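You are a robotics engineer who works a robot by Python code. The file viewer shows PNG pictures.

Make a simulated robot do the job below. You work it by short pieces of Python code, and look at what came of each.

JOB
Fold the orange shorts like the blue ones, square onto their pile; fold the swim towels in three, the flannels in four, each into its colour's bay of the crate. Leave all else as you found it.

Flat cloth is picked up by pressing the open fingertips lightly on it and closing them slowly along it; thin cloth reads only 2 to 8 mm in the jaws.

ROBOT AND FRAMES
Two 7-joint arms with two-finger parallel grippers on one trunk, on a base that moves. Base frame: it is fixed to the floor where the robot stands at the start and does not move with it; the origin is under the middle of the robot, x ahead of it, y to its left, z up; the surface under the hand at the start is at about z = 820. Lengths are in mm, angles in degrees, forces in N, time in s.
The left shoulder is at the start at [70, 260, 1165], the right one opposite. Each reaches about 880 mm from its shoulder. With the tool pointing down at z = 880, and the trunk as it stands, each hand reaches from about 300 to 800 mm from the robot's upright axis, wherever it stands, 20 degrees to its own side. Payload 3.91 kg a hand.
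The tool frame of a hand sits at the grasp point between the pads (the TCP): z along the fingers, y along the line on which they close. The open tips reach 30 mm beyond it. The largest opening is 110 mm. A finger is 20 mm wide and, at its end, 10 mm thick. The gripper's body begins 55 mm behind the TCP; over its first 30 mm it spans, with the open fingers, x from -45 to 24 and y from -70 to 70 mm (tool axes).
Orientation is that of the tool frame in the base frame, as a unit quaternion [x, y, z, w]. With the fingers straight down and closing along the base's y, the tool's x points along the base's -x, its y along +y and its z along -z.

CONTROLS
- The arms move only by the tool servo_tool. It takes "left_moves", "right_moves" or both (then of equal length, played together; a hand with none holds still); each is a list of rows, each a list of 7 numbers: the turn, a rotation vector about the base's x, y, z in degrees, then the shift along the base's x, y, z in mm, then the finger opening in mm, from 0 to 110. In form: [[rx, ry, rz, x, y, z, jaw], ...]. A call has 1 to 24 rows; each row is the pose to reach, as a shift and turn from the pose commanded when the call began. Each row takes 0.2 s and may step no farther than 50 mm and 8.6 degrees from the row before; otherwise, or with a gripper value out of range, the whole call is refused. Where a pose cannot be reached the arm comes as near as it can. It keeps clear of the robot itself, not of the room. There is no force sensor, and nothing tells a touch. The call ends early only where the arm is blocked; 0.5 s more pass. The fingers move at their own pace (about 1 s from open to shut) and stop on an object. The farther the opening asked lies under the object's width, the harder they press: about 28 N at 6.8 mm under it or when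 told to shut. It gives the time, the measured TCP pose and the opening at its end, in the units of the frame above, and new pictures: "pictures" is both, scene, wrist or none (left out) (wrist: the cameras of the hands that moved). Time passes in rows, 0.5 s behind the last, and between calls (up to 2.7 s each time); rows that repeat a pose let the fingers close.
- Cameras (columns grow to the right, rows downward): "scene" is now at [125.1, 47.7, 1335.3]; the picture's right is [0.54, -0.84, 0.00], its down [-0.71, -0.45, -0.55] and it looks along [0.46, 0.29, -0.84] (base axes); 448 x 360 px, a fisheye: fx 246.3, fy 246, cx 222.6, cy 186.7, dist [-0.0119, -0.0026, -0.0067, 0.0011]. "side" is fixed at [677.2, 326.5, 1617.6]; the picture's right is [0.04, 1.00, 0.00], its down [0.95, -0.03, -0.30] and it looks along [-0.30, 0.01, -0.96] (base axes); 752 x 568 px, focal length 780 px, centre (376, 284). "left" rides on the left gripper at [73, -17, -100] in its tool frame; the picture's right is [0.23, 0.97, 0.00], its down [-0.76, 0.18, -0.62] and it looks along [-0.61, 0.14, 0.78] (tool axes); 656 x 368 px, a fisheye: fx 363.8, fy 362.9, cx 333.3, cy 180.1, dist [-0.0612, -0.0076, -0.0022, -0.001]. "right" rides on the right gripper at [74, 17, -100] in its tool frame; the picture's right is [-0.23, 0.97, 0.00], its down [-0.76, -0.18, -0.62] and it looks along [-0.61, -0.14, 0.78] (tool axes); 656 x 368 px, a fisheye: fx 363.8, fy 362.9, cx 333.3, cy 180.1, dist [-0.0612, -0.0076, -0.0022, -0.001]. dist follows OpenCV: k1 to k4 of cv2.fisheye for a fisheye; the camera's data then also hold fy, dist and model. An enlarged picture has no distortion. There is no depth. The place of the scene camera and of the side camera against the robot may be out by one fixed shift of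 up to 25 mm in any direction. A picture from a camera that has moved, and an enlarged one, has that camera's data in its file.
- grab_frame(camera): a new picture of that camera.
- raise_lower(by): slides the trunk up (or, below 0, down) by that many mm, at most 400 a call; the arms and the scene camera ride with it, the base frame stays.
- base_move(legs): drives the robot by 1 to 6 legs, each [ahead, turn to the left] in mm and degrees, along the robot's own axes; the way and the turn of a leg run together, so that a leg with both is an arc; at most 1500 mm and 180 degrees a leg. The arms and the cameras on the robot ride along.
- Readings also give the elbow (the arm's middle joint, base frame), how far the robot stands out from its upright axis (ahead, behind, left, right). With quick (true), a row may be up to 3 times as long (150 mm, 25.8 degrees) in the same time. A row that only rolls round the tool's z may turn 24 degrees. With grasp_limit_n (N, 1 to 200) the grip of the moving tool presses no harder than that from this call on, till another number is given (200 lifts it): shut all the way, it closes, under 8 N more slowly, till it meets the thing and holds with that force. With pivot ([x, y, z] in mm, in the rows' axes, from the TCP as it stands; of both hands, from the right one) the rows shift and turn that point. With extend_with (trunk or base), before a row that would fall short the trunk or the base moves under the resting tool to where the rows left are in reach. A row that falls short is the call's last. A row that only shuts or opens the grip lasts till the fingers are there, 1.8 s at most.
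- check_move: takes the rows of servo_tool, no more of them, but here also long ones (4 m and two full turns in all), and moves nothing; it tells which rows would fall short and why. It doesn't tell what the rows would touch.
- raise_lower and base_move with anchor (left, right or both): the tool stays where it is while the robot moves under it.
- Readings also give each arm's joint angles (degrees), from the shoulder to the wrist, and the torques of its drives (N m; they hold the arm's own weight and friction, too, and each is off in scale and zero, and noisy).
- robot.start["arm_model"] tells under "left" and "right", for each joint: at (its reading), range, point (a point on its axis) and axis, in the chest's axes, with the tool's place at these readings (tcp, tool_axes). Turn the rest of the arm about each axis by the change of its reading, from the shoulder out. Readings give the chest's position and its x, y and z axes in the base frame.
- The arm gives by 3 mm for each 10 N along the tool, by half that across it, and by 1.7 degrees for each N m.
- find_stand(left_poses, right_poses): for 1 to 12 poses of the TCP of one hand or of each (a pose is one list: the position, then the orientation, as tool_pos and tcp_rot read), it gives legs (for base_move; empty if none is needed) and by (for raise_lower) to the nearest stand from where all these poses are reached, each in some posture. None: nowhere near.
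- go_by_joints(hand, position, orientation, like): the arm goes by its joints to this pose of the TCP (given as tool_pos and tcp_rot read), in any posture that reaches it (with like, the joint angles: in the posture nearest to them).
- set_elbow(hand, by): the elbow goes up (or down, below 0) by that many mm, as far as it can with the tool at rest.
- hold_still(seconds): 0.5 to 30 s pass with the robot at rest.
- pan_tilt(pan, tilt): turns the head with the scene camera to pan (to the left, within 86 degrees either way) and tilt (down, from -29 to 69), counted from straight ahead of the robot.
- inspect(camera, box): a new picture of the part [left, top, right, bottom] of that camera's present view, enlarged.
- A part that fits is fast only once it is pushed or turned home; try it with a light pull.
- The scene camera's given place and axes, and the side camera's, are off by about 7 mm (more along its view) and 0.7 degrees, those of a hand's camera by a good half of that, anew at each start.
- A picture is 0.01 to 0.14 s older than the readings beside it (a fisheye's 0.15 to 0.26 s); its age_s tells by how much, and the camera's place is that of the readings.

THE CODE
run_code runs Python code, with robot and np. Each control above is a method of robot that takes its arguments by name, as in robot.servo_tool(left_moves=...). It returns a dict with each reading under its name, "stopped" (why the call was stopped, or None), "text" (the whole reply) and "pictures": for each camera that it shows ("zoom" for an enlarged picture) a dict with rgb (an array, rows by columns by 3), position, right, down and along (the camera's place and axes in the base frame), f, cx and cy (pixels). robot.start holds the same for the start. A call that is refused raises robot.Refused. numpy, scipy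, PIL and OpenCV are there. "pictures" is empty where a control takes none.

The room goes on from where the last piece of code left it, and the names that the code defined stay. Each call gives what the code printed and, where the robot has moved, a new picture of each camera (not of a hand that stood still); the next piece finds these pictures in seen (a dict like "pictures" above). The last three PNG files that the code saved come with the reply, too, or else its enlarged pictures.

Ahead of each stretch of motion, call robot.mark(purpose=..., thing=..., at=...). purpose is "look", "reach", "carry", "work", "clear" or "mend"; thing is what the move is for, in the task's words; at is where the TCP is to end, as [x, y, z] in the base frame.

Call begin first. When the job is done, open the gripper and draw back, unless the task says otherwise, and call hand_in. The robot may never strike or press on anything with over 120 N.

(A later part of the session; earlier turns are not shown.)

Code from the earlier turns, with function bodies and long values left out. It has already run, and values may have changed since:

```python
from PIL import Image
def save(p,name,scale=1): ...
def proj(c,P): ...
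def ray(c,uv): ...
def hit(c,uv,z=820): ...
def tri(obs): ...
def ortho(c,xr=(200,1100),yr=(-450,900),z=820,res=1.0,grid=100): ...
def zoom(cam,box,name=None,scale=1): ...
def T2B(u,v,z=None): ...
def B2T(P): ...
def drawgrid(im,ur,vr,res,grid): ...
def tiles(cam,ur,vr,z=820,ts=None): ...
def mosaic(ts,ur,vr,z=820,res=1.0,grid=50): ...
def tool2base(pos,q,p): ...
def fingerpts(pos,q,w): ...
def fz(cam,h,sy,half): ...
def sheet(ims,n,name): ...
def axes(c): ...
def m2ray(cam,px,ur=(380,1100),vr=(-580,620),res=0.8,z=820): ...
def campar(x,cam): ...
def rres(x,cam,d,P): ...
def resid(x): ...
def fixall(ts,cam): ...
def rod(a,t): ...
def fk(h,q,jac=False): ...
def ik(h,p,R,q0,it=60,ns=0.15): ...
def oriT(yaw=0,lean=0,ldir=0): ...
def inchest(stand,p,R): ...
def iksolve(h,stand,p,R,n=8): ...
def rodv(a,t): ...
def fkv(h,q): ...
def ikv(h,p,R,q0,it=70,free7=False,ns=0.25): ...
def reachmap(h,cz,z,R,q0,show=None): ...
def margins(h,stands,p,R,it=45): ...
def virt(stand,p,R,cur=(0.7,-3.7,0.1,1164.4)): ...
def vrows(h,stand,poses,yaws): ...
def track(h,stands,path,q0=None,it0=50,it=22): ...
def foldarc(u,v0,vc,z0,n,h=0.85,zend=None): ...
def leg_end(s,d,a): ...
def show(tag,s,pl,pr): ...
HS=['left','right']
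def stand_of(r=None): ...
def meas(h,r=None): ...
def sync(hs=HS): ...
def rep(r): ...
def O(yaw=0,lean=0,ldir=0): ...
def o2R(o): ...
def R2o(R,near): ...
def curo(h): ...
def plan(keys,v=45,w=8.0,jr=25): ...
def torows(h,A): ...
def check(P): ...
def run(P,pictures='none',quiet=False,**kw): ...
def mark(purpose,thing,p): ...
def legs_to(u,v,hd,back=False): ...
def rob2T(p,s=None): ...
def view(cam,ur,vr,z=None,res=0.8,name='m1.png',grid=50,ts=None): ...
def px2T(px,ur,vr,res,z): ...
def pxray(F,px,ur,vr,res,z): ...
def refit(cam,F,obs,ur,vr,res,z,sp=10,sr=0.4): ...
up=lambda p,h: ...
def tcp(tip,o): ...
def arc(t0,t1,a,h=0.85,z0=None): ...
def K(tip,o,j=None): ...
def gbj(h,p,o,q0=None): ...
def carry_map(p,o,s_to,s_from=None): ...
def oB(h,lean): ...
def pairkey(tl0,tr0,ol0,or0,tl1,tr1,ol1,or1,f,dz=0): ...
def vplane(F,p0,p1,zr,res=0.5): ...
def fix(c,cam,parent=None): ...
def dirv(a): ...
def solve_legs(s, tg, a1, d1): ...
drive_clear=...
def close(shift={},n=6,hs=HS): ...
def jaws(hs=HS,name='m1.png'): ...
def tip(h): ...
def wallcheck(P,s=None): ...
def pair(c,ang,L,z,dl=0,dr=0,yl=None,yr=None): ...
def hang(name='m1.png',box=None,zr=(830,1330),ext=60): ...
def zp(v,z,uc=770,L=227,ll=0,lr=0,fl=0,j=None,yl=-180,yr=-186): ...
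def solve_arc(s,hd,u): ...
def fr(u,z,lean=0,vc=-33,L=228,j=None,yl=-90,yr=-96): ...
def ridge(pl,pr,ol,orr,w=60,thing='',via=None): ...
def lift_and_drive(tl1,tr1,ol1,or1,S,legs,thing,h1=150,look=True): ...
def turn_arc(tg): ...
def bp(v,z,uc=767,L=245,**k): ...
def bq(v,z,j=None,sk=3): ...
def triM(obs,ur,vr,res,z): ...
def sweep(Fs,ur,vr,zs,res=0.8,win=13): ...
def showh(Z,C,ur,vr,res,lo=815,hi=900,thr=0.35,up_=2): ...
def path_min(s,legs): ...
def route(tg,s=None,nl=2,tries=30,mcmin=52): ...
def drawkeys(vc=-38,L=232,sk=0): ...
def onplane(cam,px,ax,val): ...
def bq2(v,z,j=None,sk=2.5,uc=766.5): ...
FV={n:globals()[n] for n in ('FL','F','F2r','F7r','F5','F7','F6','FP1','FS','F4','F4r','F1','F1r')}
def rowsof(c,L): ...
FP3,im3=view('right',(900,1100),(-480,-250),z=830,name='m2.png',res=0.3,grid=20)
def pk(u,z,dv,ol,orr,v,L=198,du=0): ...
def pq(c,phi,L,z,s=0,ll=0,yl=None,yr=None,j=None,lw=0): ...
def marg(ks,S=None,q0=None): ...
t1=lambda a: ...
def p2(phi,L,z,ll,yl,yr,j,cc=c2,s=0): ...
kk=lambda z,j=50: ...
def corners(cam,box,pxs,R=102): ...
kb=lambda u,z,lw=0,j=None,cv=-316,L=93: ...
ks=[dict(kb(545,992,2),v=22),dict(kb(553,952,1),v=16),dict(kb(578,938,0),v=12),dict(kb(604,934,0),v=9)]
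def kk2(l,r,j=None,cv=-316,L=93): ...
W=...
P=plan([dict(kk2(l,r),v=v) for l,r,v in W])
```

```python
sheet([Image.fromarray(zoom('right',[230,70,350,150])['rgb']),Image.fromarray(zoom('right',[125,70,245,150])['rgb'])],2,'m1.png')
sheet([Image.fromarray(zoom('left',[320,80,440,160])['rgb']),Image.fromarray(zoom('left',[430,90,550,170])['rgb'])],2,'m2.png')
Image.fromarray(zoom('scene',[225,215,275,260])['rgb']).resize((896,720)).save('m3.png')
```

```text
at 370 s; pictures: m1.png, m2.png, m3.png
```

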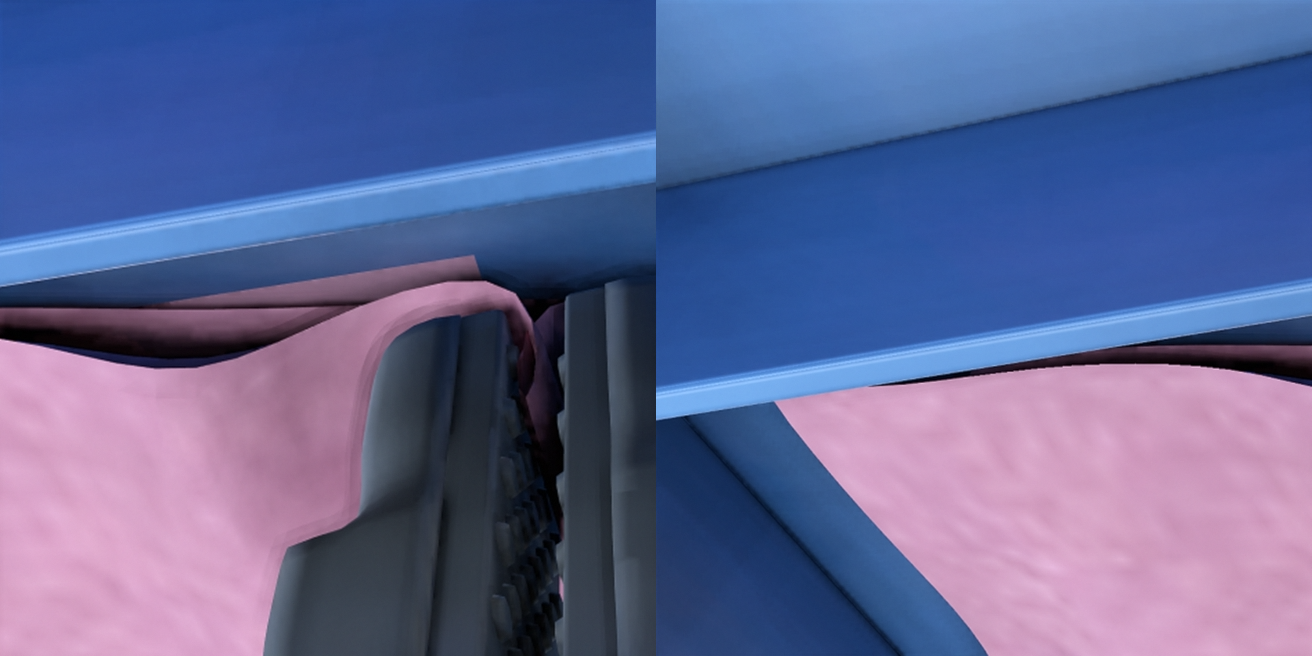

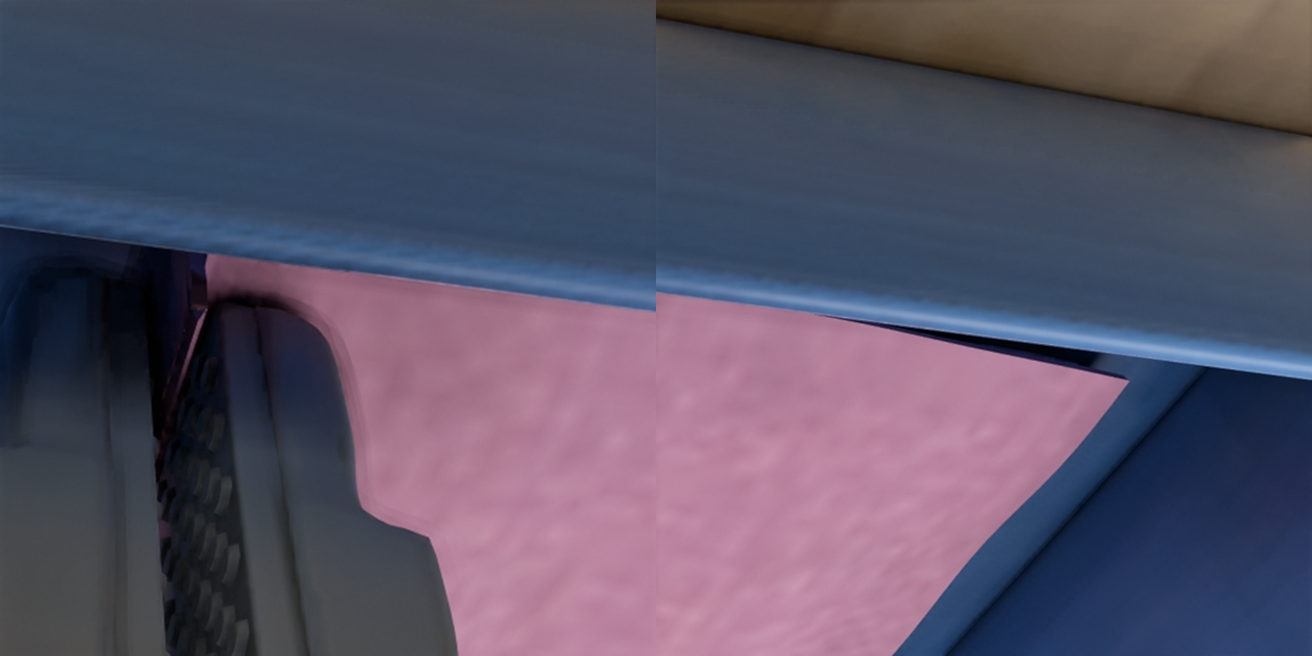

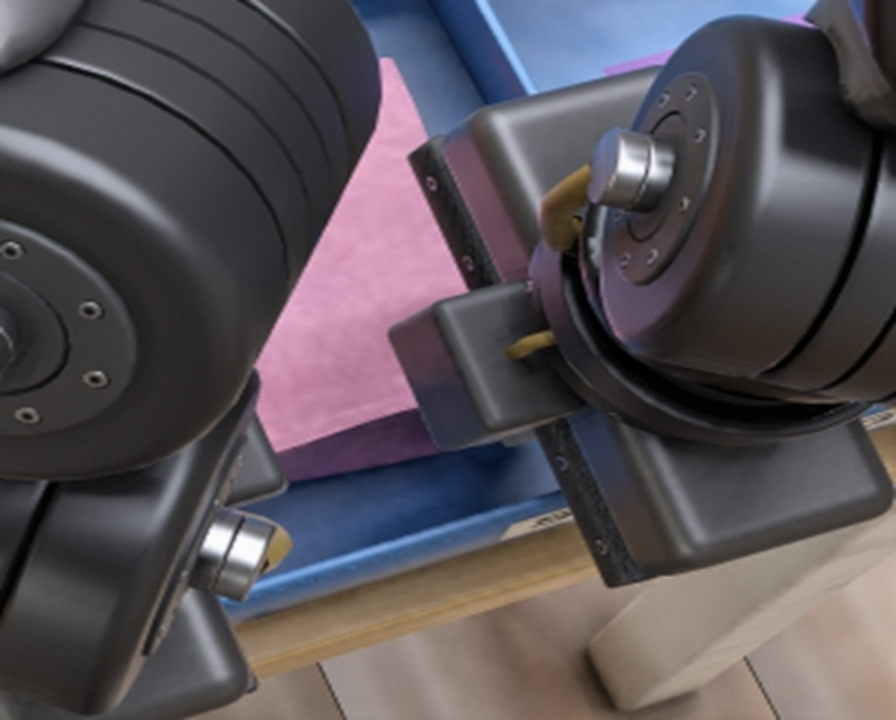

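```python
P=plan([dict(kb(505,870,-4),v=20),dict(kb(522,925,0),v=28),dict(kb(525,985,0),v=24)])
if check(P):
    mark('mend','pink flannel',P['left'][-1][:3]);run(P)
    sheet([Image.fromarray(zoom('left',[230,0,450,200])['rgb']),Image.fromarray(zoom('right',[220,0,440,200])['rgb'])],2,'m1.png')
    marg([kb(430,980),kb(400,980,6),kb(400,930,8),kb(435,928,8),kb(480,905,10),kb(575,834,8)])
```

```text
check(7 rows): every row is in reach
t 371.5 stand [ 219.7 -157.   -20.1 1395.5]
  left [ 528.6 -264.1 1013.5] err [ 3.6  1.2 -1.2] ang 0.2 w 4.2 q [  83   -1 -110  121  -71  -22  140]
  right [ 528.4 -364.5 1012. ] err [ 3.4  2.2 -2.7] ang 0.4 w 3.3 q [  82   17 -108  122  -68  -16   82]
left [[ 5.  6. 11. 16. 24. 30.]] [162. 160. 147. 140. 125. 100.]
right [[ 5.  4. 12. 18. 26. 29.]] [98. 99. 89. 84. 74. 55.]
at 372 s; pictures: scene, right, left, side, m1.png
```

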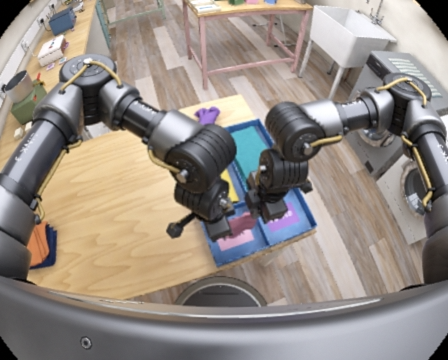

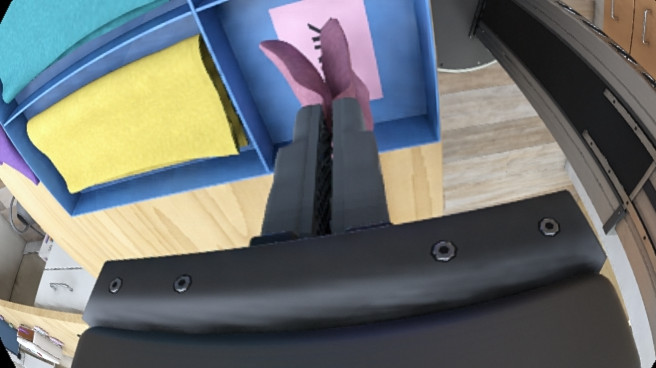

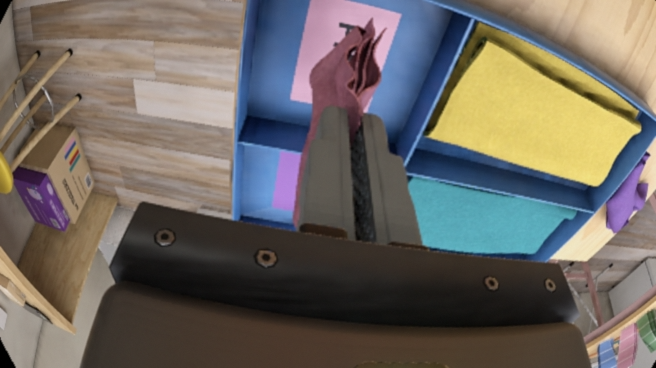

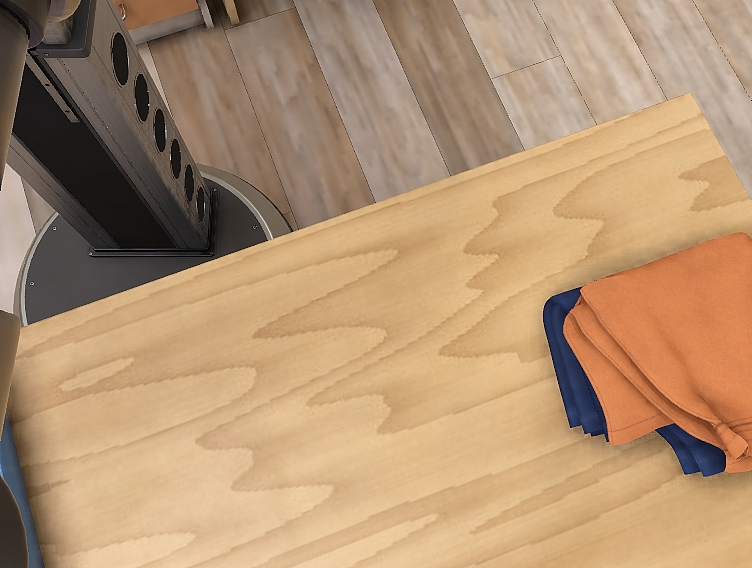

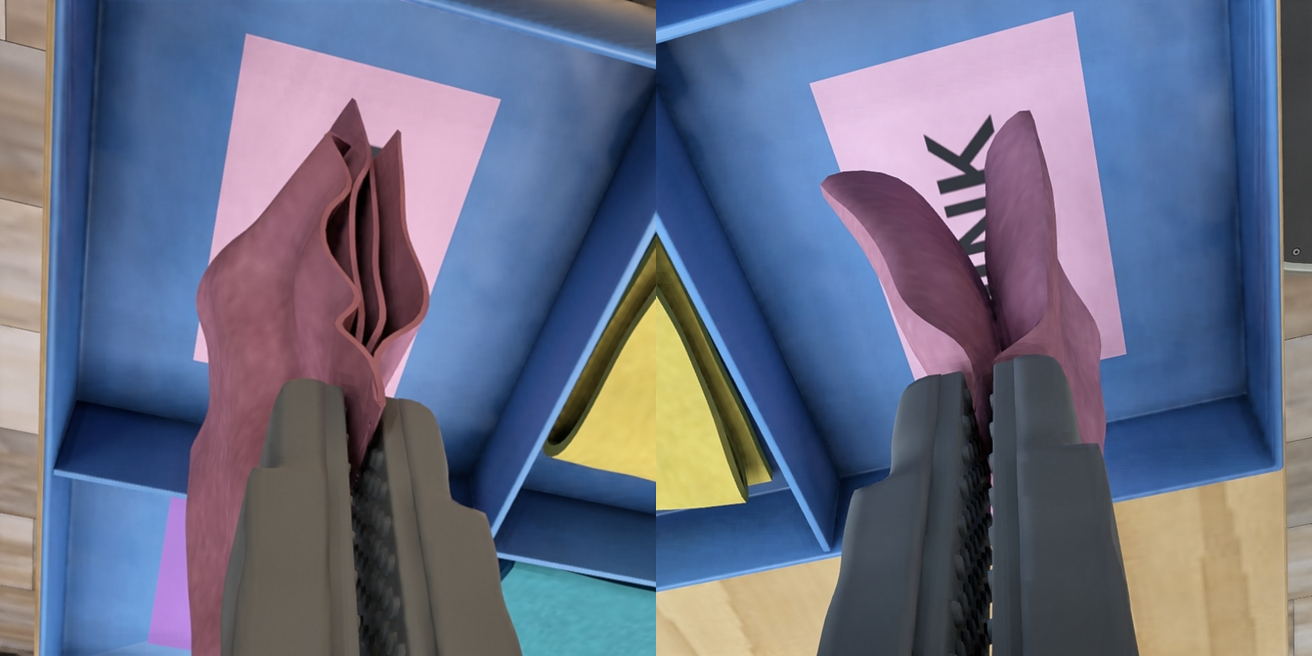

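```python
W=[(585,984,0,32),(648,968,0,22),(653,944,0,12),(622,931,-3,14),(593,925,-8,15),(568,910,-10,15),(546,888,-12,15),(523,861,-10,15),(494,835,-8,12)]
P=plan([dict(kb(u,z,lw,cv=-317),v=v) for u,z,lw,v in W])
if check(P):
    mark('work','pink flannel',P['left'][-1][:3]);run(P)
    sheet([Image.fromarray(zoom('right',[230,70,350,150])['rgb']),Image.fromarray(zoom('right',[125,70,245,150])['rgb'])],2,'m1.png')
    FA,im1=view('left',(440,640),(-420,-210),z=826,name=None,res=0.4,grid=20)
    FB,im2=view('right',(440,640),(-420,-210),z=826,name=None,res=0.4,grid=20)
    FS2,im=view('scene',(440,640),(-420,-210),z=826,name=None,res=0.4,grid=20)
    sheet([im1,im2,im],3,'m2.png')
```

```text
check(22 rows): every row is in reach
t 378.8 stand [ 219.7 -157.   -20.1 1395.4]
  left [ 492.7 -264.   864.3] err [ 2.9  2.3 -0.1] ang 0.2 w 4.5 q [  63   -7 -123  102  -65  -43  129]
  right [ 492.1 -366.6  863.3] err [ 2.3  1.  -1.1] ang 0.3 w 3.7 q [  63   20 -119  110  -48  -40   59]
at 379 s; pictures: scene, right, left, side, m1.png, m2.png
```

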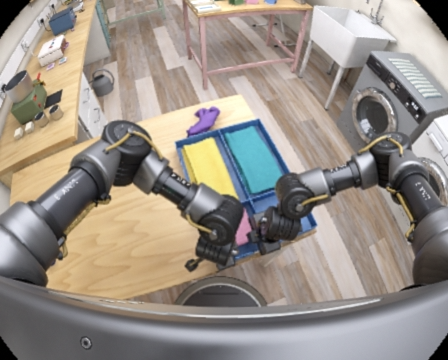

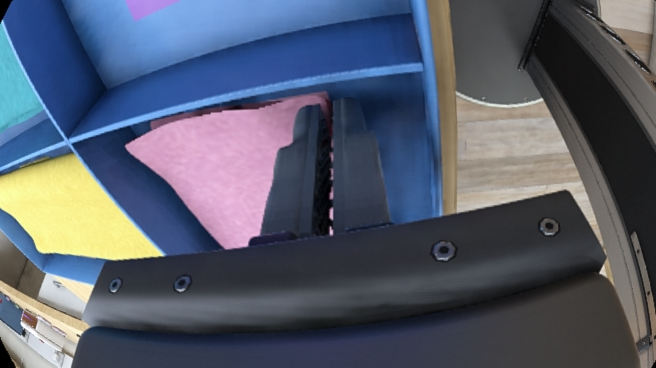

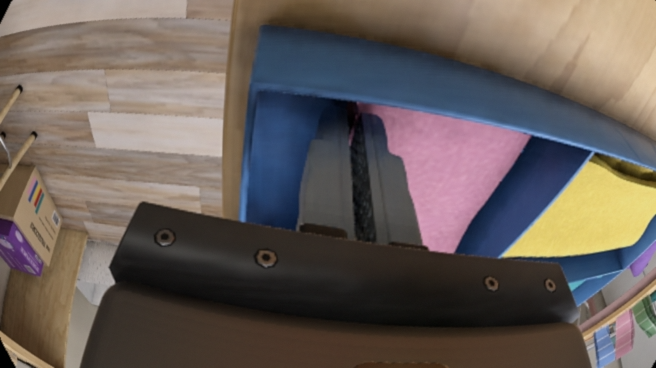

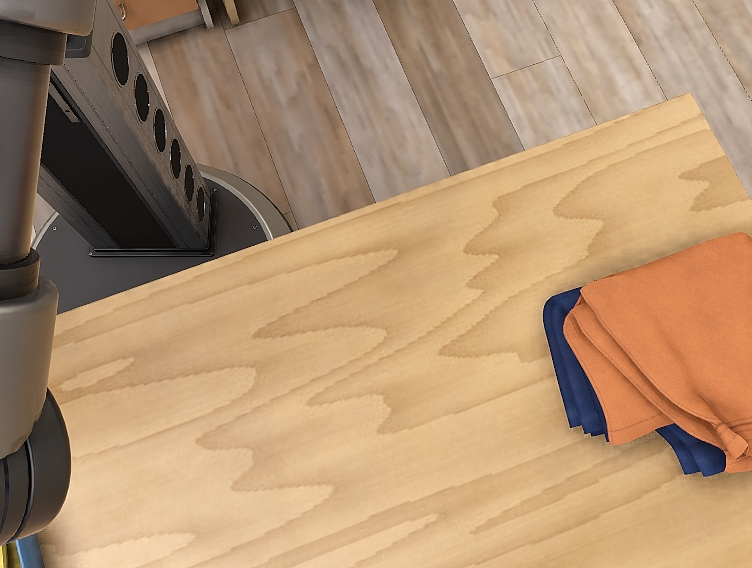

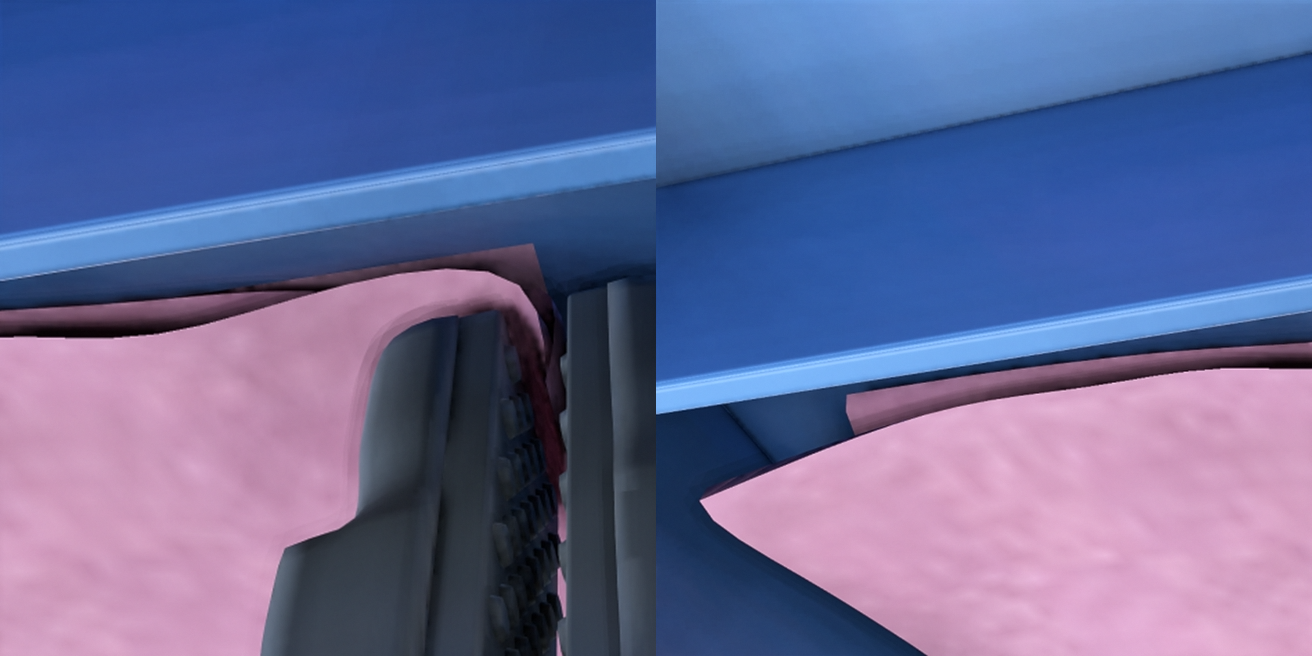

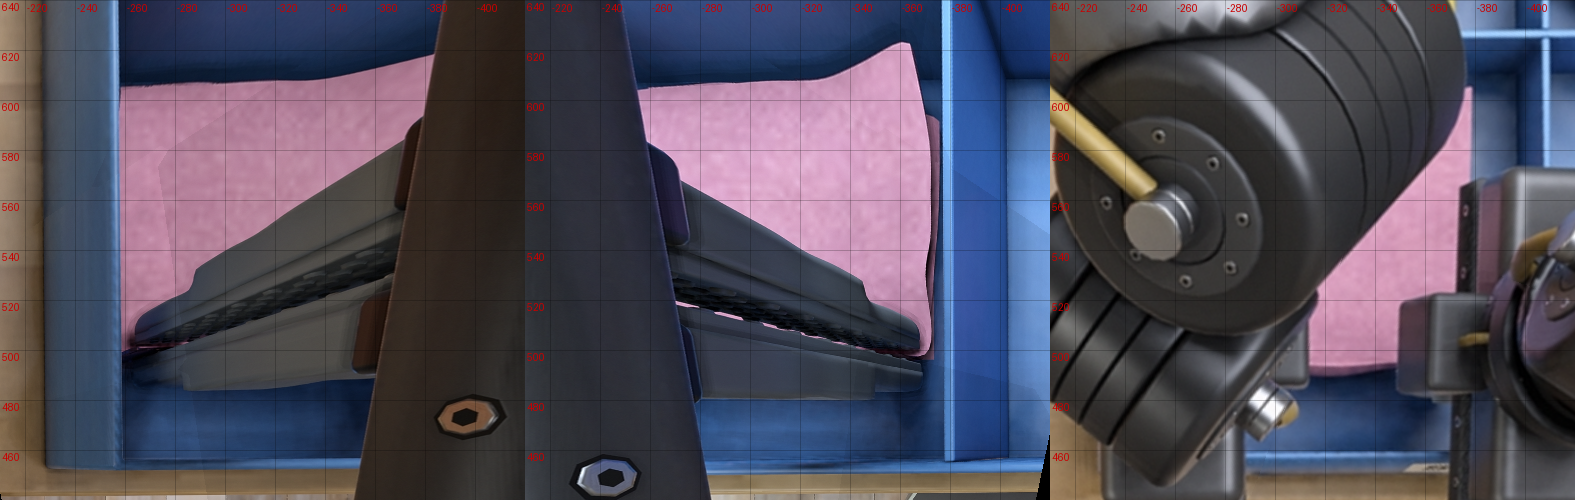

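```python
ks=[dict(kb(486,834,-5,cv=-317),v=5),dict(kb(484,835,-2,14,cv=-317),n=2.5),dict(kb(481,868,0,16,cv=-317),v=14),dict(kb(500,915,0,26,cv=-317,L=110),v=30),dict(kb(560,965,0,34,cv=-312,L=135),v=38)]
P=plan(ks)
if check(P):
    mark('clear','pink flannel',P['left'][-1][:3]);run(P)
    FA,im1=view('left',(440,640),(-420,-210),z=828,name=None,res=0.4,grid=20)
    FB,im2=view('right',(440,640),(-420,-210),z=828,name=None,res=0.4,grid=20)
    FS2,im=view('scene',(440,640),(-420,-210),z=828,name=None,res=0.4,grid=20)
    sheet([im1,im2,im],3,'m2.png')
```

```text
check(10 rows): every row is in reach
t 381.5 stand [ 219.7 -157.   -20.1 1396.9]
  left [ 563.2 -238.7  994.6] err [ 3.2  1.7 -0.1] ang 0.2 w 34.1 q [  81    7 -112  120  -67  -24  130]
  right [ 563.1 -383.6  993.6] err [ 3.1  0.1 -1.1] ang 0.2 w 33.7 q [  82   18 -110  112  -64  -13   71]
at 381 s; pictures: scene, right, left, side, m2.png
```

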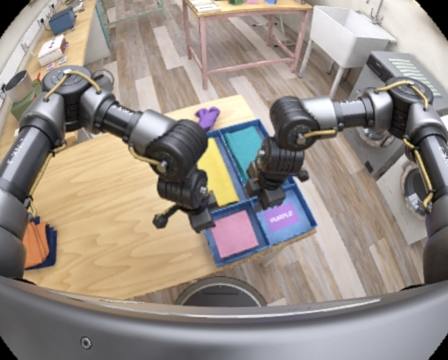

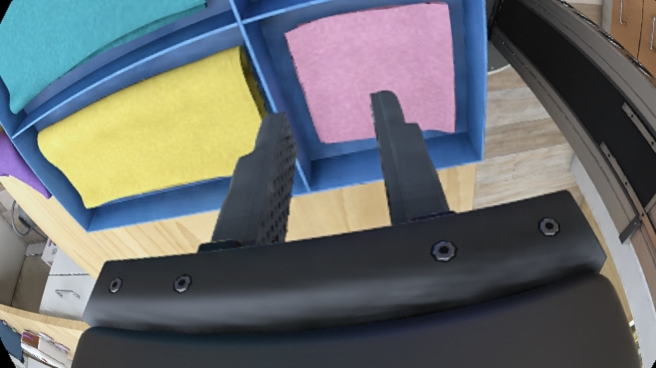

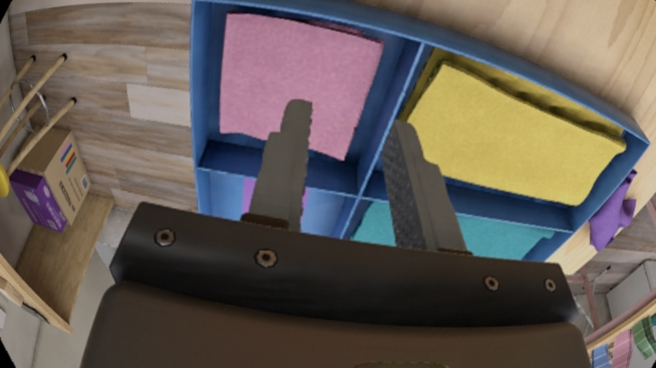

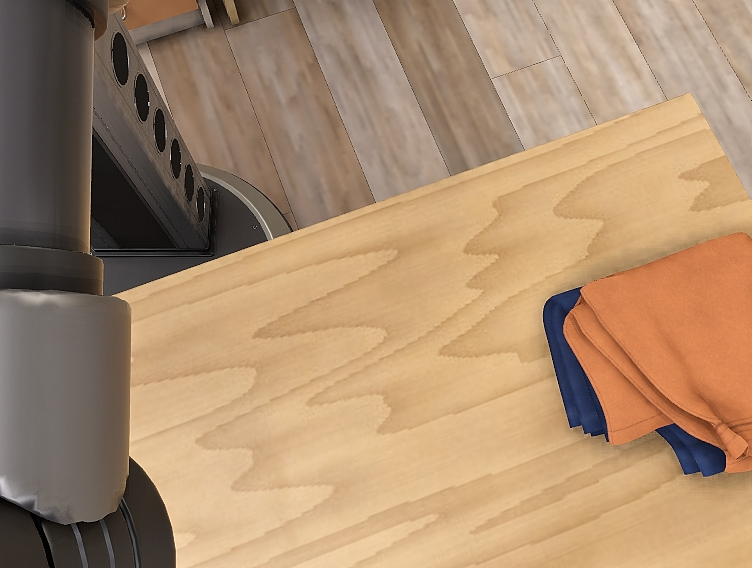

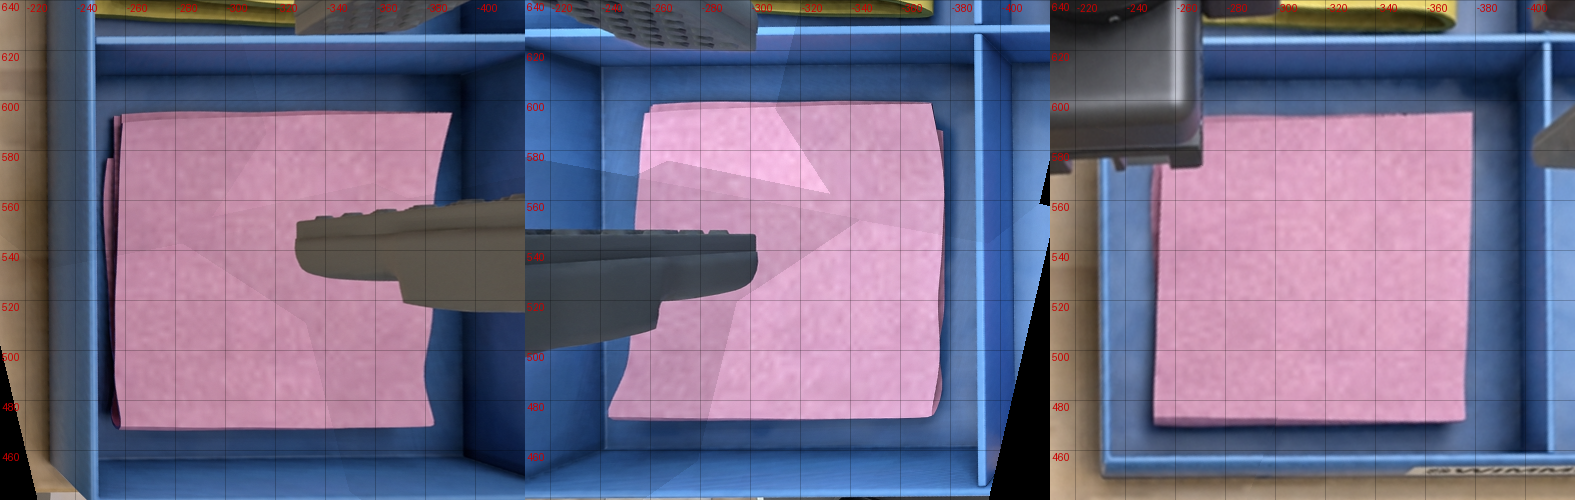

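```python
s0=stand_of()
pathL=[K((1000,-310,880),O(-90),0),K((997,-312,820),O(-60),0),K((997,-312,820),O(-90),0),K((950,-230,1100),O(-90),0)]
pathR=[K((1050,-420,900),O(-240),0),K((1050,-420,835),O(-225,10,0),0),K((1050,-420,835),O(-135,10,0),0),K((960,-400,1100),O(-270),0)]
c_=[];LG=[]
for t in (0,8,14,20,26):
  for hd in (-18,-14,-10,-6,-2):
    for u in (425,440,455,470):
        s1=leg_end(s0,0,t);l=solve_arc(s1,hd,u);e=leg_end(s1,*l);legs=([[0,t]] if t else [])+[l]
        ee,ml,mc,bk=path_min(s0,np.array(legs))
        if ml>=326 and mc>=52:
            for cz in (1396,1330): c_.append((e[0],e[1],e[2],cz));LG.append(legs)
res=[]
for h,pa in (('left',pathL),('right',pathR)):
    m,q=track(h,c_,[(k[0],o2R(k[1])) for k in pa],q0=[75,10,-110,70,-60,0,50]);res.append(m)
M=np.minimum(*res).min(0)
for i in np.argsort(-M)[:14]: print(np.round(c_[i]),LG[i],res[0][:,i].round(),res[1][:,i].round())
for i in range(len(c_)):
    if len(LG[i])==1: print(np.round(c_[i]),LG[i],res[0][:,i].round(),res[1][:,i].round())
```

```text
[ 440. -184.  -14. 1330.] [[0, 20], [222.6, -13.9]] [15. 12. 11. 18.] [14. 22. 19. 12.]
[ 440. -173.  -14. 1330.] [[0, 26], [222.0, -19.9]] [13.  9.  9. 18.] [15. 23. 19. 12.]
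[ 425. -172.  -14. 1330.] [[0, 26], [206.9, -19.9]] [11.  5.  5. 19.] [ 5. 20. 18. 11.]
[ 425. -182.  -14. 1330.] [[0, 20], [207.4, -13.9]] [13.  9.  9. 18.] [ 4. 18. 18. 11.]
[ 440. -188.  -10. 1330.] [[0, 14], [222.6, -3.9]] [ 9.  4.  4. 18.] [21. 28. 20. 12.]
[ 440. -184.  -14. 1396.] [[0, 20], [222.6, -13.9]] [11.  2.  3. 18.] [ 1. 14. 14. 11.]
[ 425. -186.  -10. 1330.] [[0, 14], [207.4, -3.9]] [ 6. -2.  1. 20.] [19. 26. 19. 11.]
[ 440. -176.  -10. 1330.] [[0, 20], [221.5, -9.9]] [ 6. -2.  1. 19.] [21. 28. 20. 12.]
[ 440. -173.  -14. 1396.] [[0, 26], [222.0, -19.9]] [ 8. -2. -1. 18.] [ 2. 15. 15. 11.]
[ 455. -182.   -6. 1330.] [[0, 14], [236.7, 0.1]] [ 1. -3. -3. 20.] [23. 28. 21. 12.]
[ 425. -179.  -18. 1330.] [[0, 26], [208.0, -23.9]] [20. 17. 16. 18.] [-3.  8.  8. 11.]
[ 425. -190.  -18. 1330.] [[0, 20], [208.8, -17.9]] [22. 19. 19. 18.] [-3.  7.  7. 10.]
[ 425. -175.  -10. 1330.] [[0, 20], [206.4, -9.9]] [ 3. -3. -3. 23.] [20. 27. 19. 11.]
[ 440. -188.  -10. 1396.] [[0, 14], [222.6, -3.9]] [ 3. -4. -4. 20.] [17. 23. 19. 11.]
at 381 s; pictures: none, as the robot has not moved
```

```python
legs=[[0,16],[223,-11]]
if drive_clear(legs):
    mark('reach','purple flannel',(1000,-310,905))
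    r=robot.base_move(legs=legs);rep(r);sync()
    r=robot.raise_lower(by=-55);rep(r);sync()
    print(tip('left'),tip('right'),curo('left'),curo('right'))
    oL=O(-62,6,-90);oR=O(-235,10,-20)
    P=plan([dict(left=K((900,-280,925),O(-72,7,-90),34),right=K((920,-415,935),O(-250,8,30),34),v=45),dict(left=K((995,-308,880),oL,34),right=K((1050,-432,900),oR,34),v=36)])
    if check(P):
        run(P)
        FA,im=view('left',(920,1060),(-370,-250),z=821,name=None,res=0.2,grid=10)
        FB,im2=view('right',(980,1120),(-480,-360),z=845,name=None,res=0.2,grid=10)
        sheet([im,im2],2,'m1.png')
```

```text
clearance: wall 564, legs 338 (need 320), column 56; ends at [ 439. -194.  -15. 1397.]
t 384.6 stand [ 436.9 -193.1  -15.2 1395.7]
  left [ 791.6 -244.3  992.9] err [231.6  -3.9  -1.8] ang 5.2 w 34.1 q [  81    7 -112  119  -67  -24  130]
  right [ 802.2 -389.3  990.9] err [242.2  -5.7  -3.8] ang 4.9 w 33.7 q [  82   18 -110  113  -64  -13   71]
t 385.9 stand [ 436.9 -193.1  -15.2 1342.3]
  left [ 790.  -242.5  941.2] err [ -1.6   1.8 -51.7] ang 0.3 w 34.1 q [  81    7 -112  119  -67  -24  129]
  right [ 801.2 -388.   939.3] err [ -1.    1.3 -51.6] ang 0.1 w 33.7 q [  81   18 -110  112  -64  -13   71]
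[ 790.4 -246.7  911.5] [ 800.7 -383.8  909.6] [-85.    0.8  -8.2] [-265.1   -0.8    8.1]
check(7 rows): every row is in reach
t 387.7 stand [ 436.9 -193.1  -15.2 1339.9]
  left [ 994.7 -306.6  907.4] err [-0.3 -1.8 -2.4] ang 0.3 w 34.1 q [  80    2 -111   65  -61    1  109]
  right [1046.4 -430.1  928.3] err [ 1.3  0.1 -1.2] ang 0.3 w 33.7 q [  84   -3 -121   52  -58    5   10]
at 388 s; pictures: scene, right, left, side, m1.png
```

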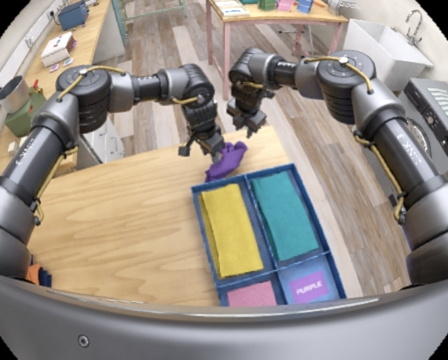

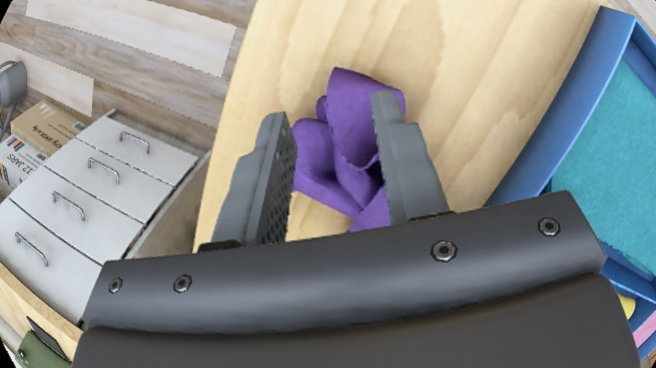

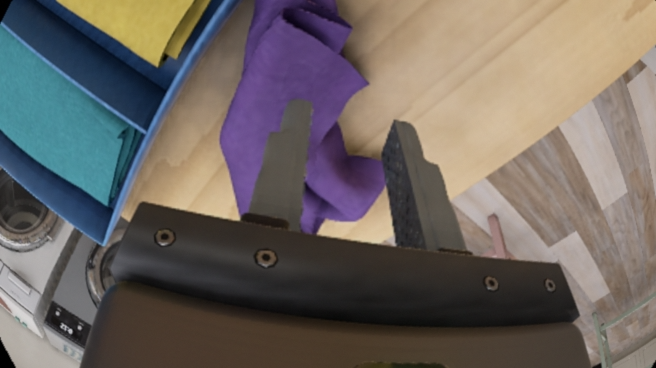

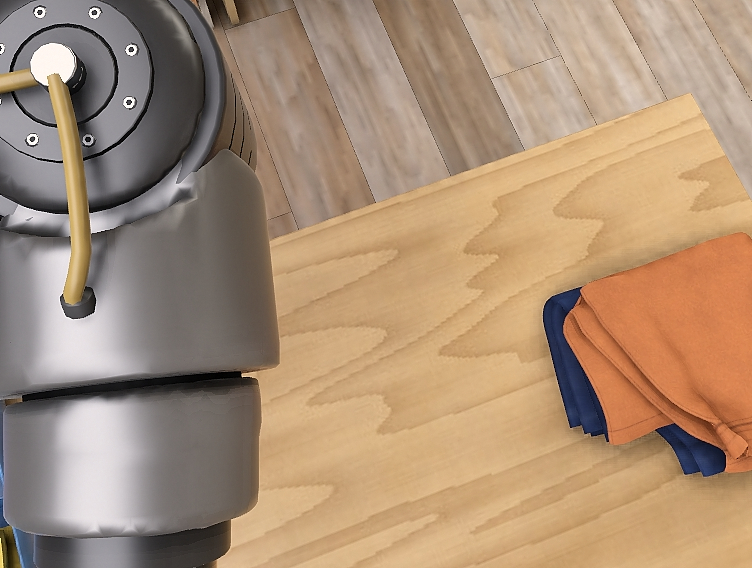

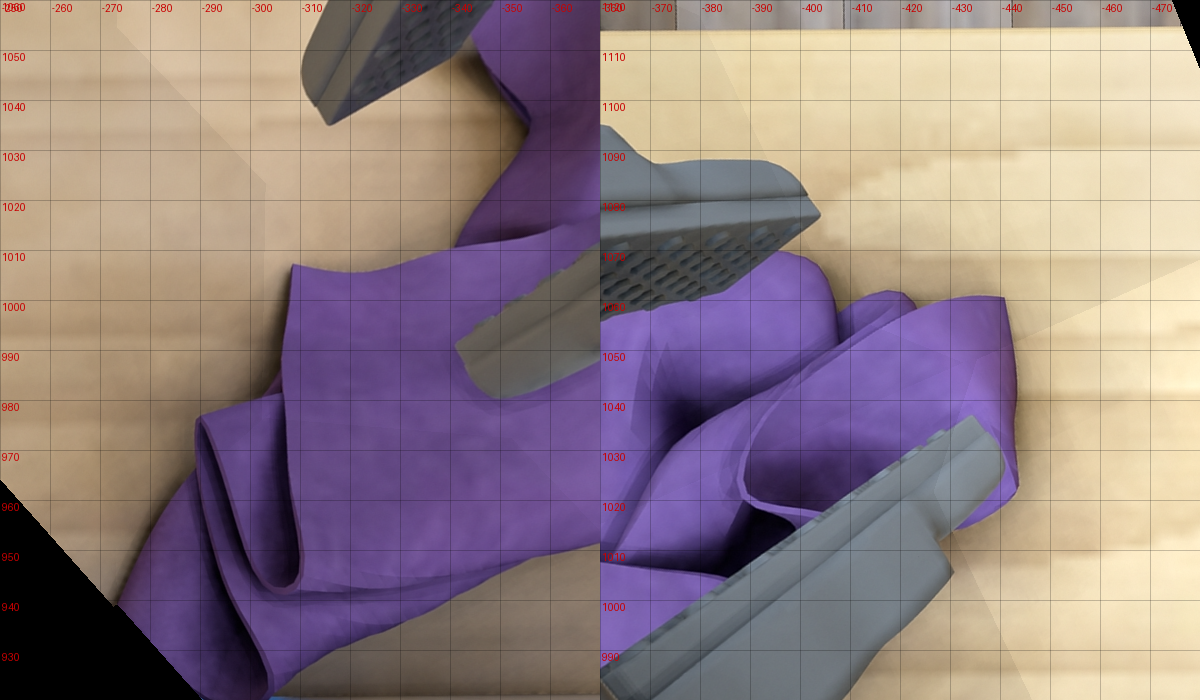

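```python
sheet([Image.fromarray(zoom('left',[260,0,400,130])['rgb']),Image.fromarray(zoom('right',[285,50,425,200])['rgb'])],2,'m1.png')
ur=(990,1100);vr=(-480,-370)
FS3,_=view('scene',ur,vr,z=830,name=None)
ims=[mosaic(F_,ur,vr,830,0.17,10) for F_ in (FB,FP3,FV['FL'],FS3,FV['F5'],FV['F'])]
sheet(ims,3,'m2.png')
print([np.round(B2T(F_[0]['position'])) for F_ in (FB,FP3,FV['FL'],FS3,FV['F5'],FV['F'],FA)])
```

```text
[array([1056., -493., 1036.]), array([ 969., -109., 1262.]), array([ 964., -226., 1134.]), array([ 578., -236., 1521.]), array([ 598.,  206., 1575.]), array([ 461., -252., 1577.]), array([ 938., -239., 1006.])]
at 388 s; pictures: m1.png, m2.png
```

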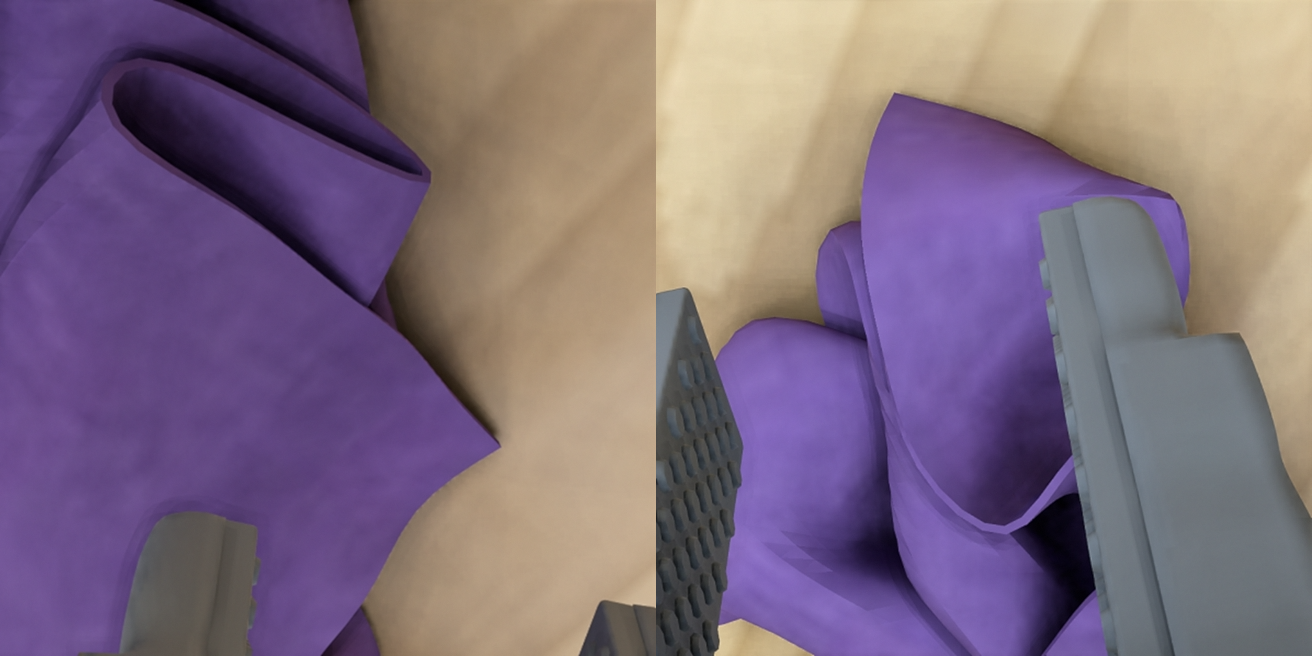

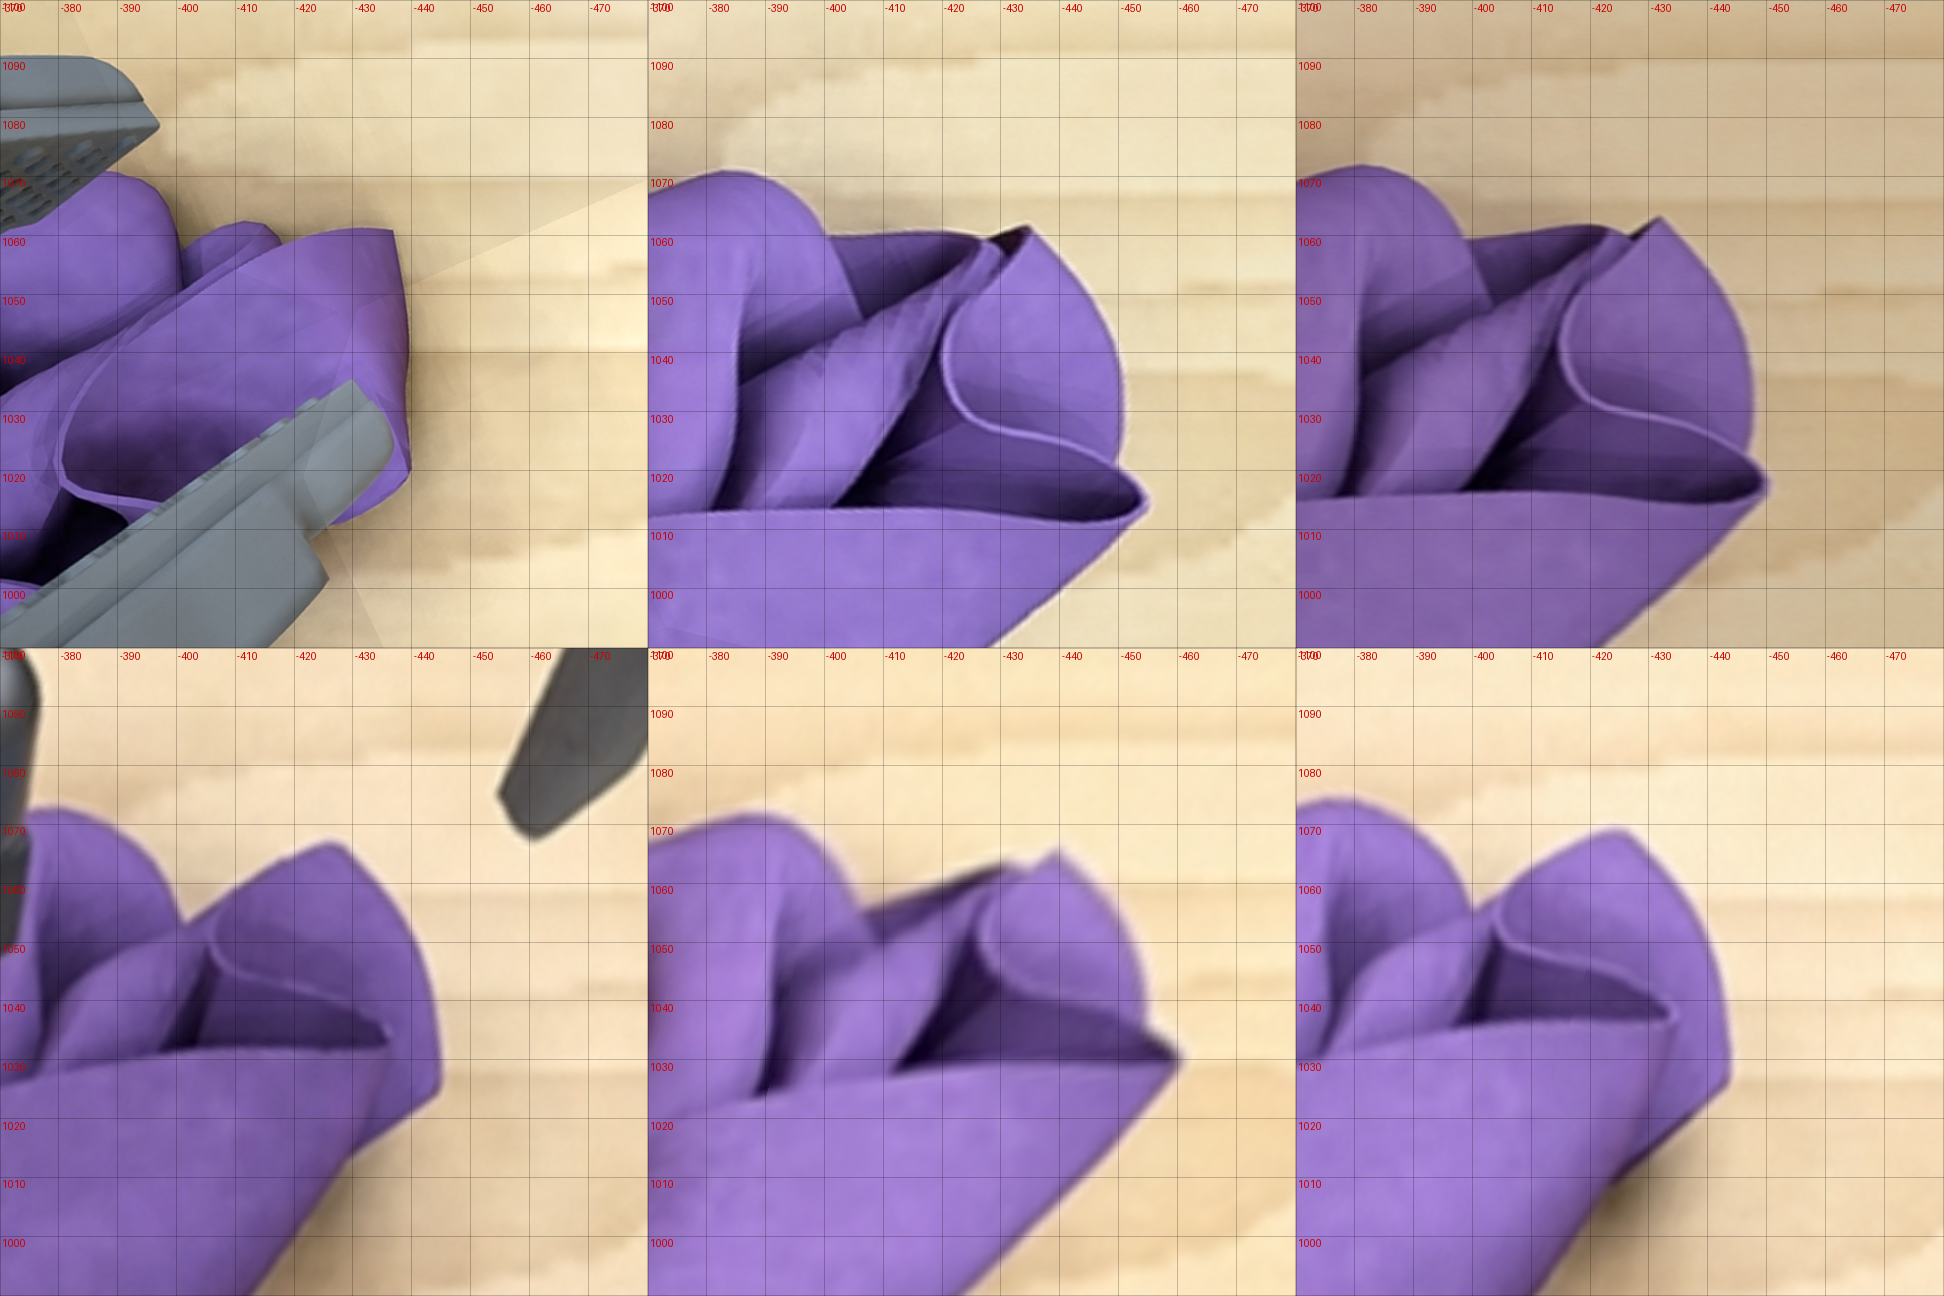

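```python
oL=O(-53,7,217);oR=O(-180,20,90)+O(0,3,0)
pA=np.array([997.6,-314.0,821.0]);pB=np.array([1049,-429.5,830.3])
ks=[dict(left=K(up(pA,45),oL,30),right=K(pB+[0,3,60],O(-200,17,80),28),v=20),dict(left=K(up(pA,25),oL,30),right=K(pB+[0,5,36],oR,28),v=15),dict(left=K(up(pA,8),oL,30),right=K(pB+[0,2,14],oR,28),v=10),dict(left=K(pA,oL,30),right=K(pB,oR,28),v=6)]
P=plan(ks)
if check(P):
    mark('reach','purple flannel',P['left'][-1][:3]);run(P)
    print([ (meas(h)[0]+30*meas(h)[1].apply([0,0,1])).round(1) for h in HS])
    sheet([Image.fromarray(zoom('left',[260,50,440,190])['rgb']),Image.fromarray(zoom('right',[245,50,425,190])['rgb'])],2,'m1.png')
```

```text
check(13 rows): every row is in reach
t 391.5 stand [ 436.9 -193.1  -15.2 1341.4]
  left [1000.5 -312.7  852.8] err [-0.  -0.9  2. ] ang 0.5 w 30.0 q [  73   -8 -114   39  -61   12  105]
  right [1046.9 -439.3  857.2] err [-0.6  0.5 -1.3] ang 0.3 w 29.0 q [  73   -5 -137   25  -33   44  -46]
[array([ 997.8, -314.8,  823. ]), array([1048.4, -429. ,  829. ])]
at 392 s; pictures: scene, right, left, side, m1.png
```

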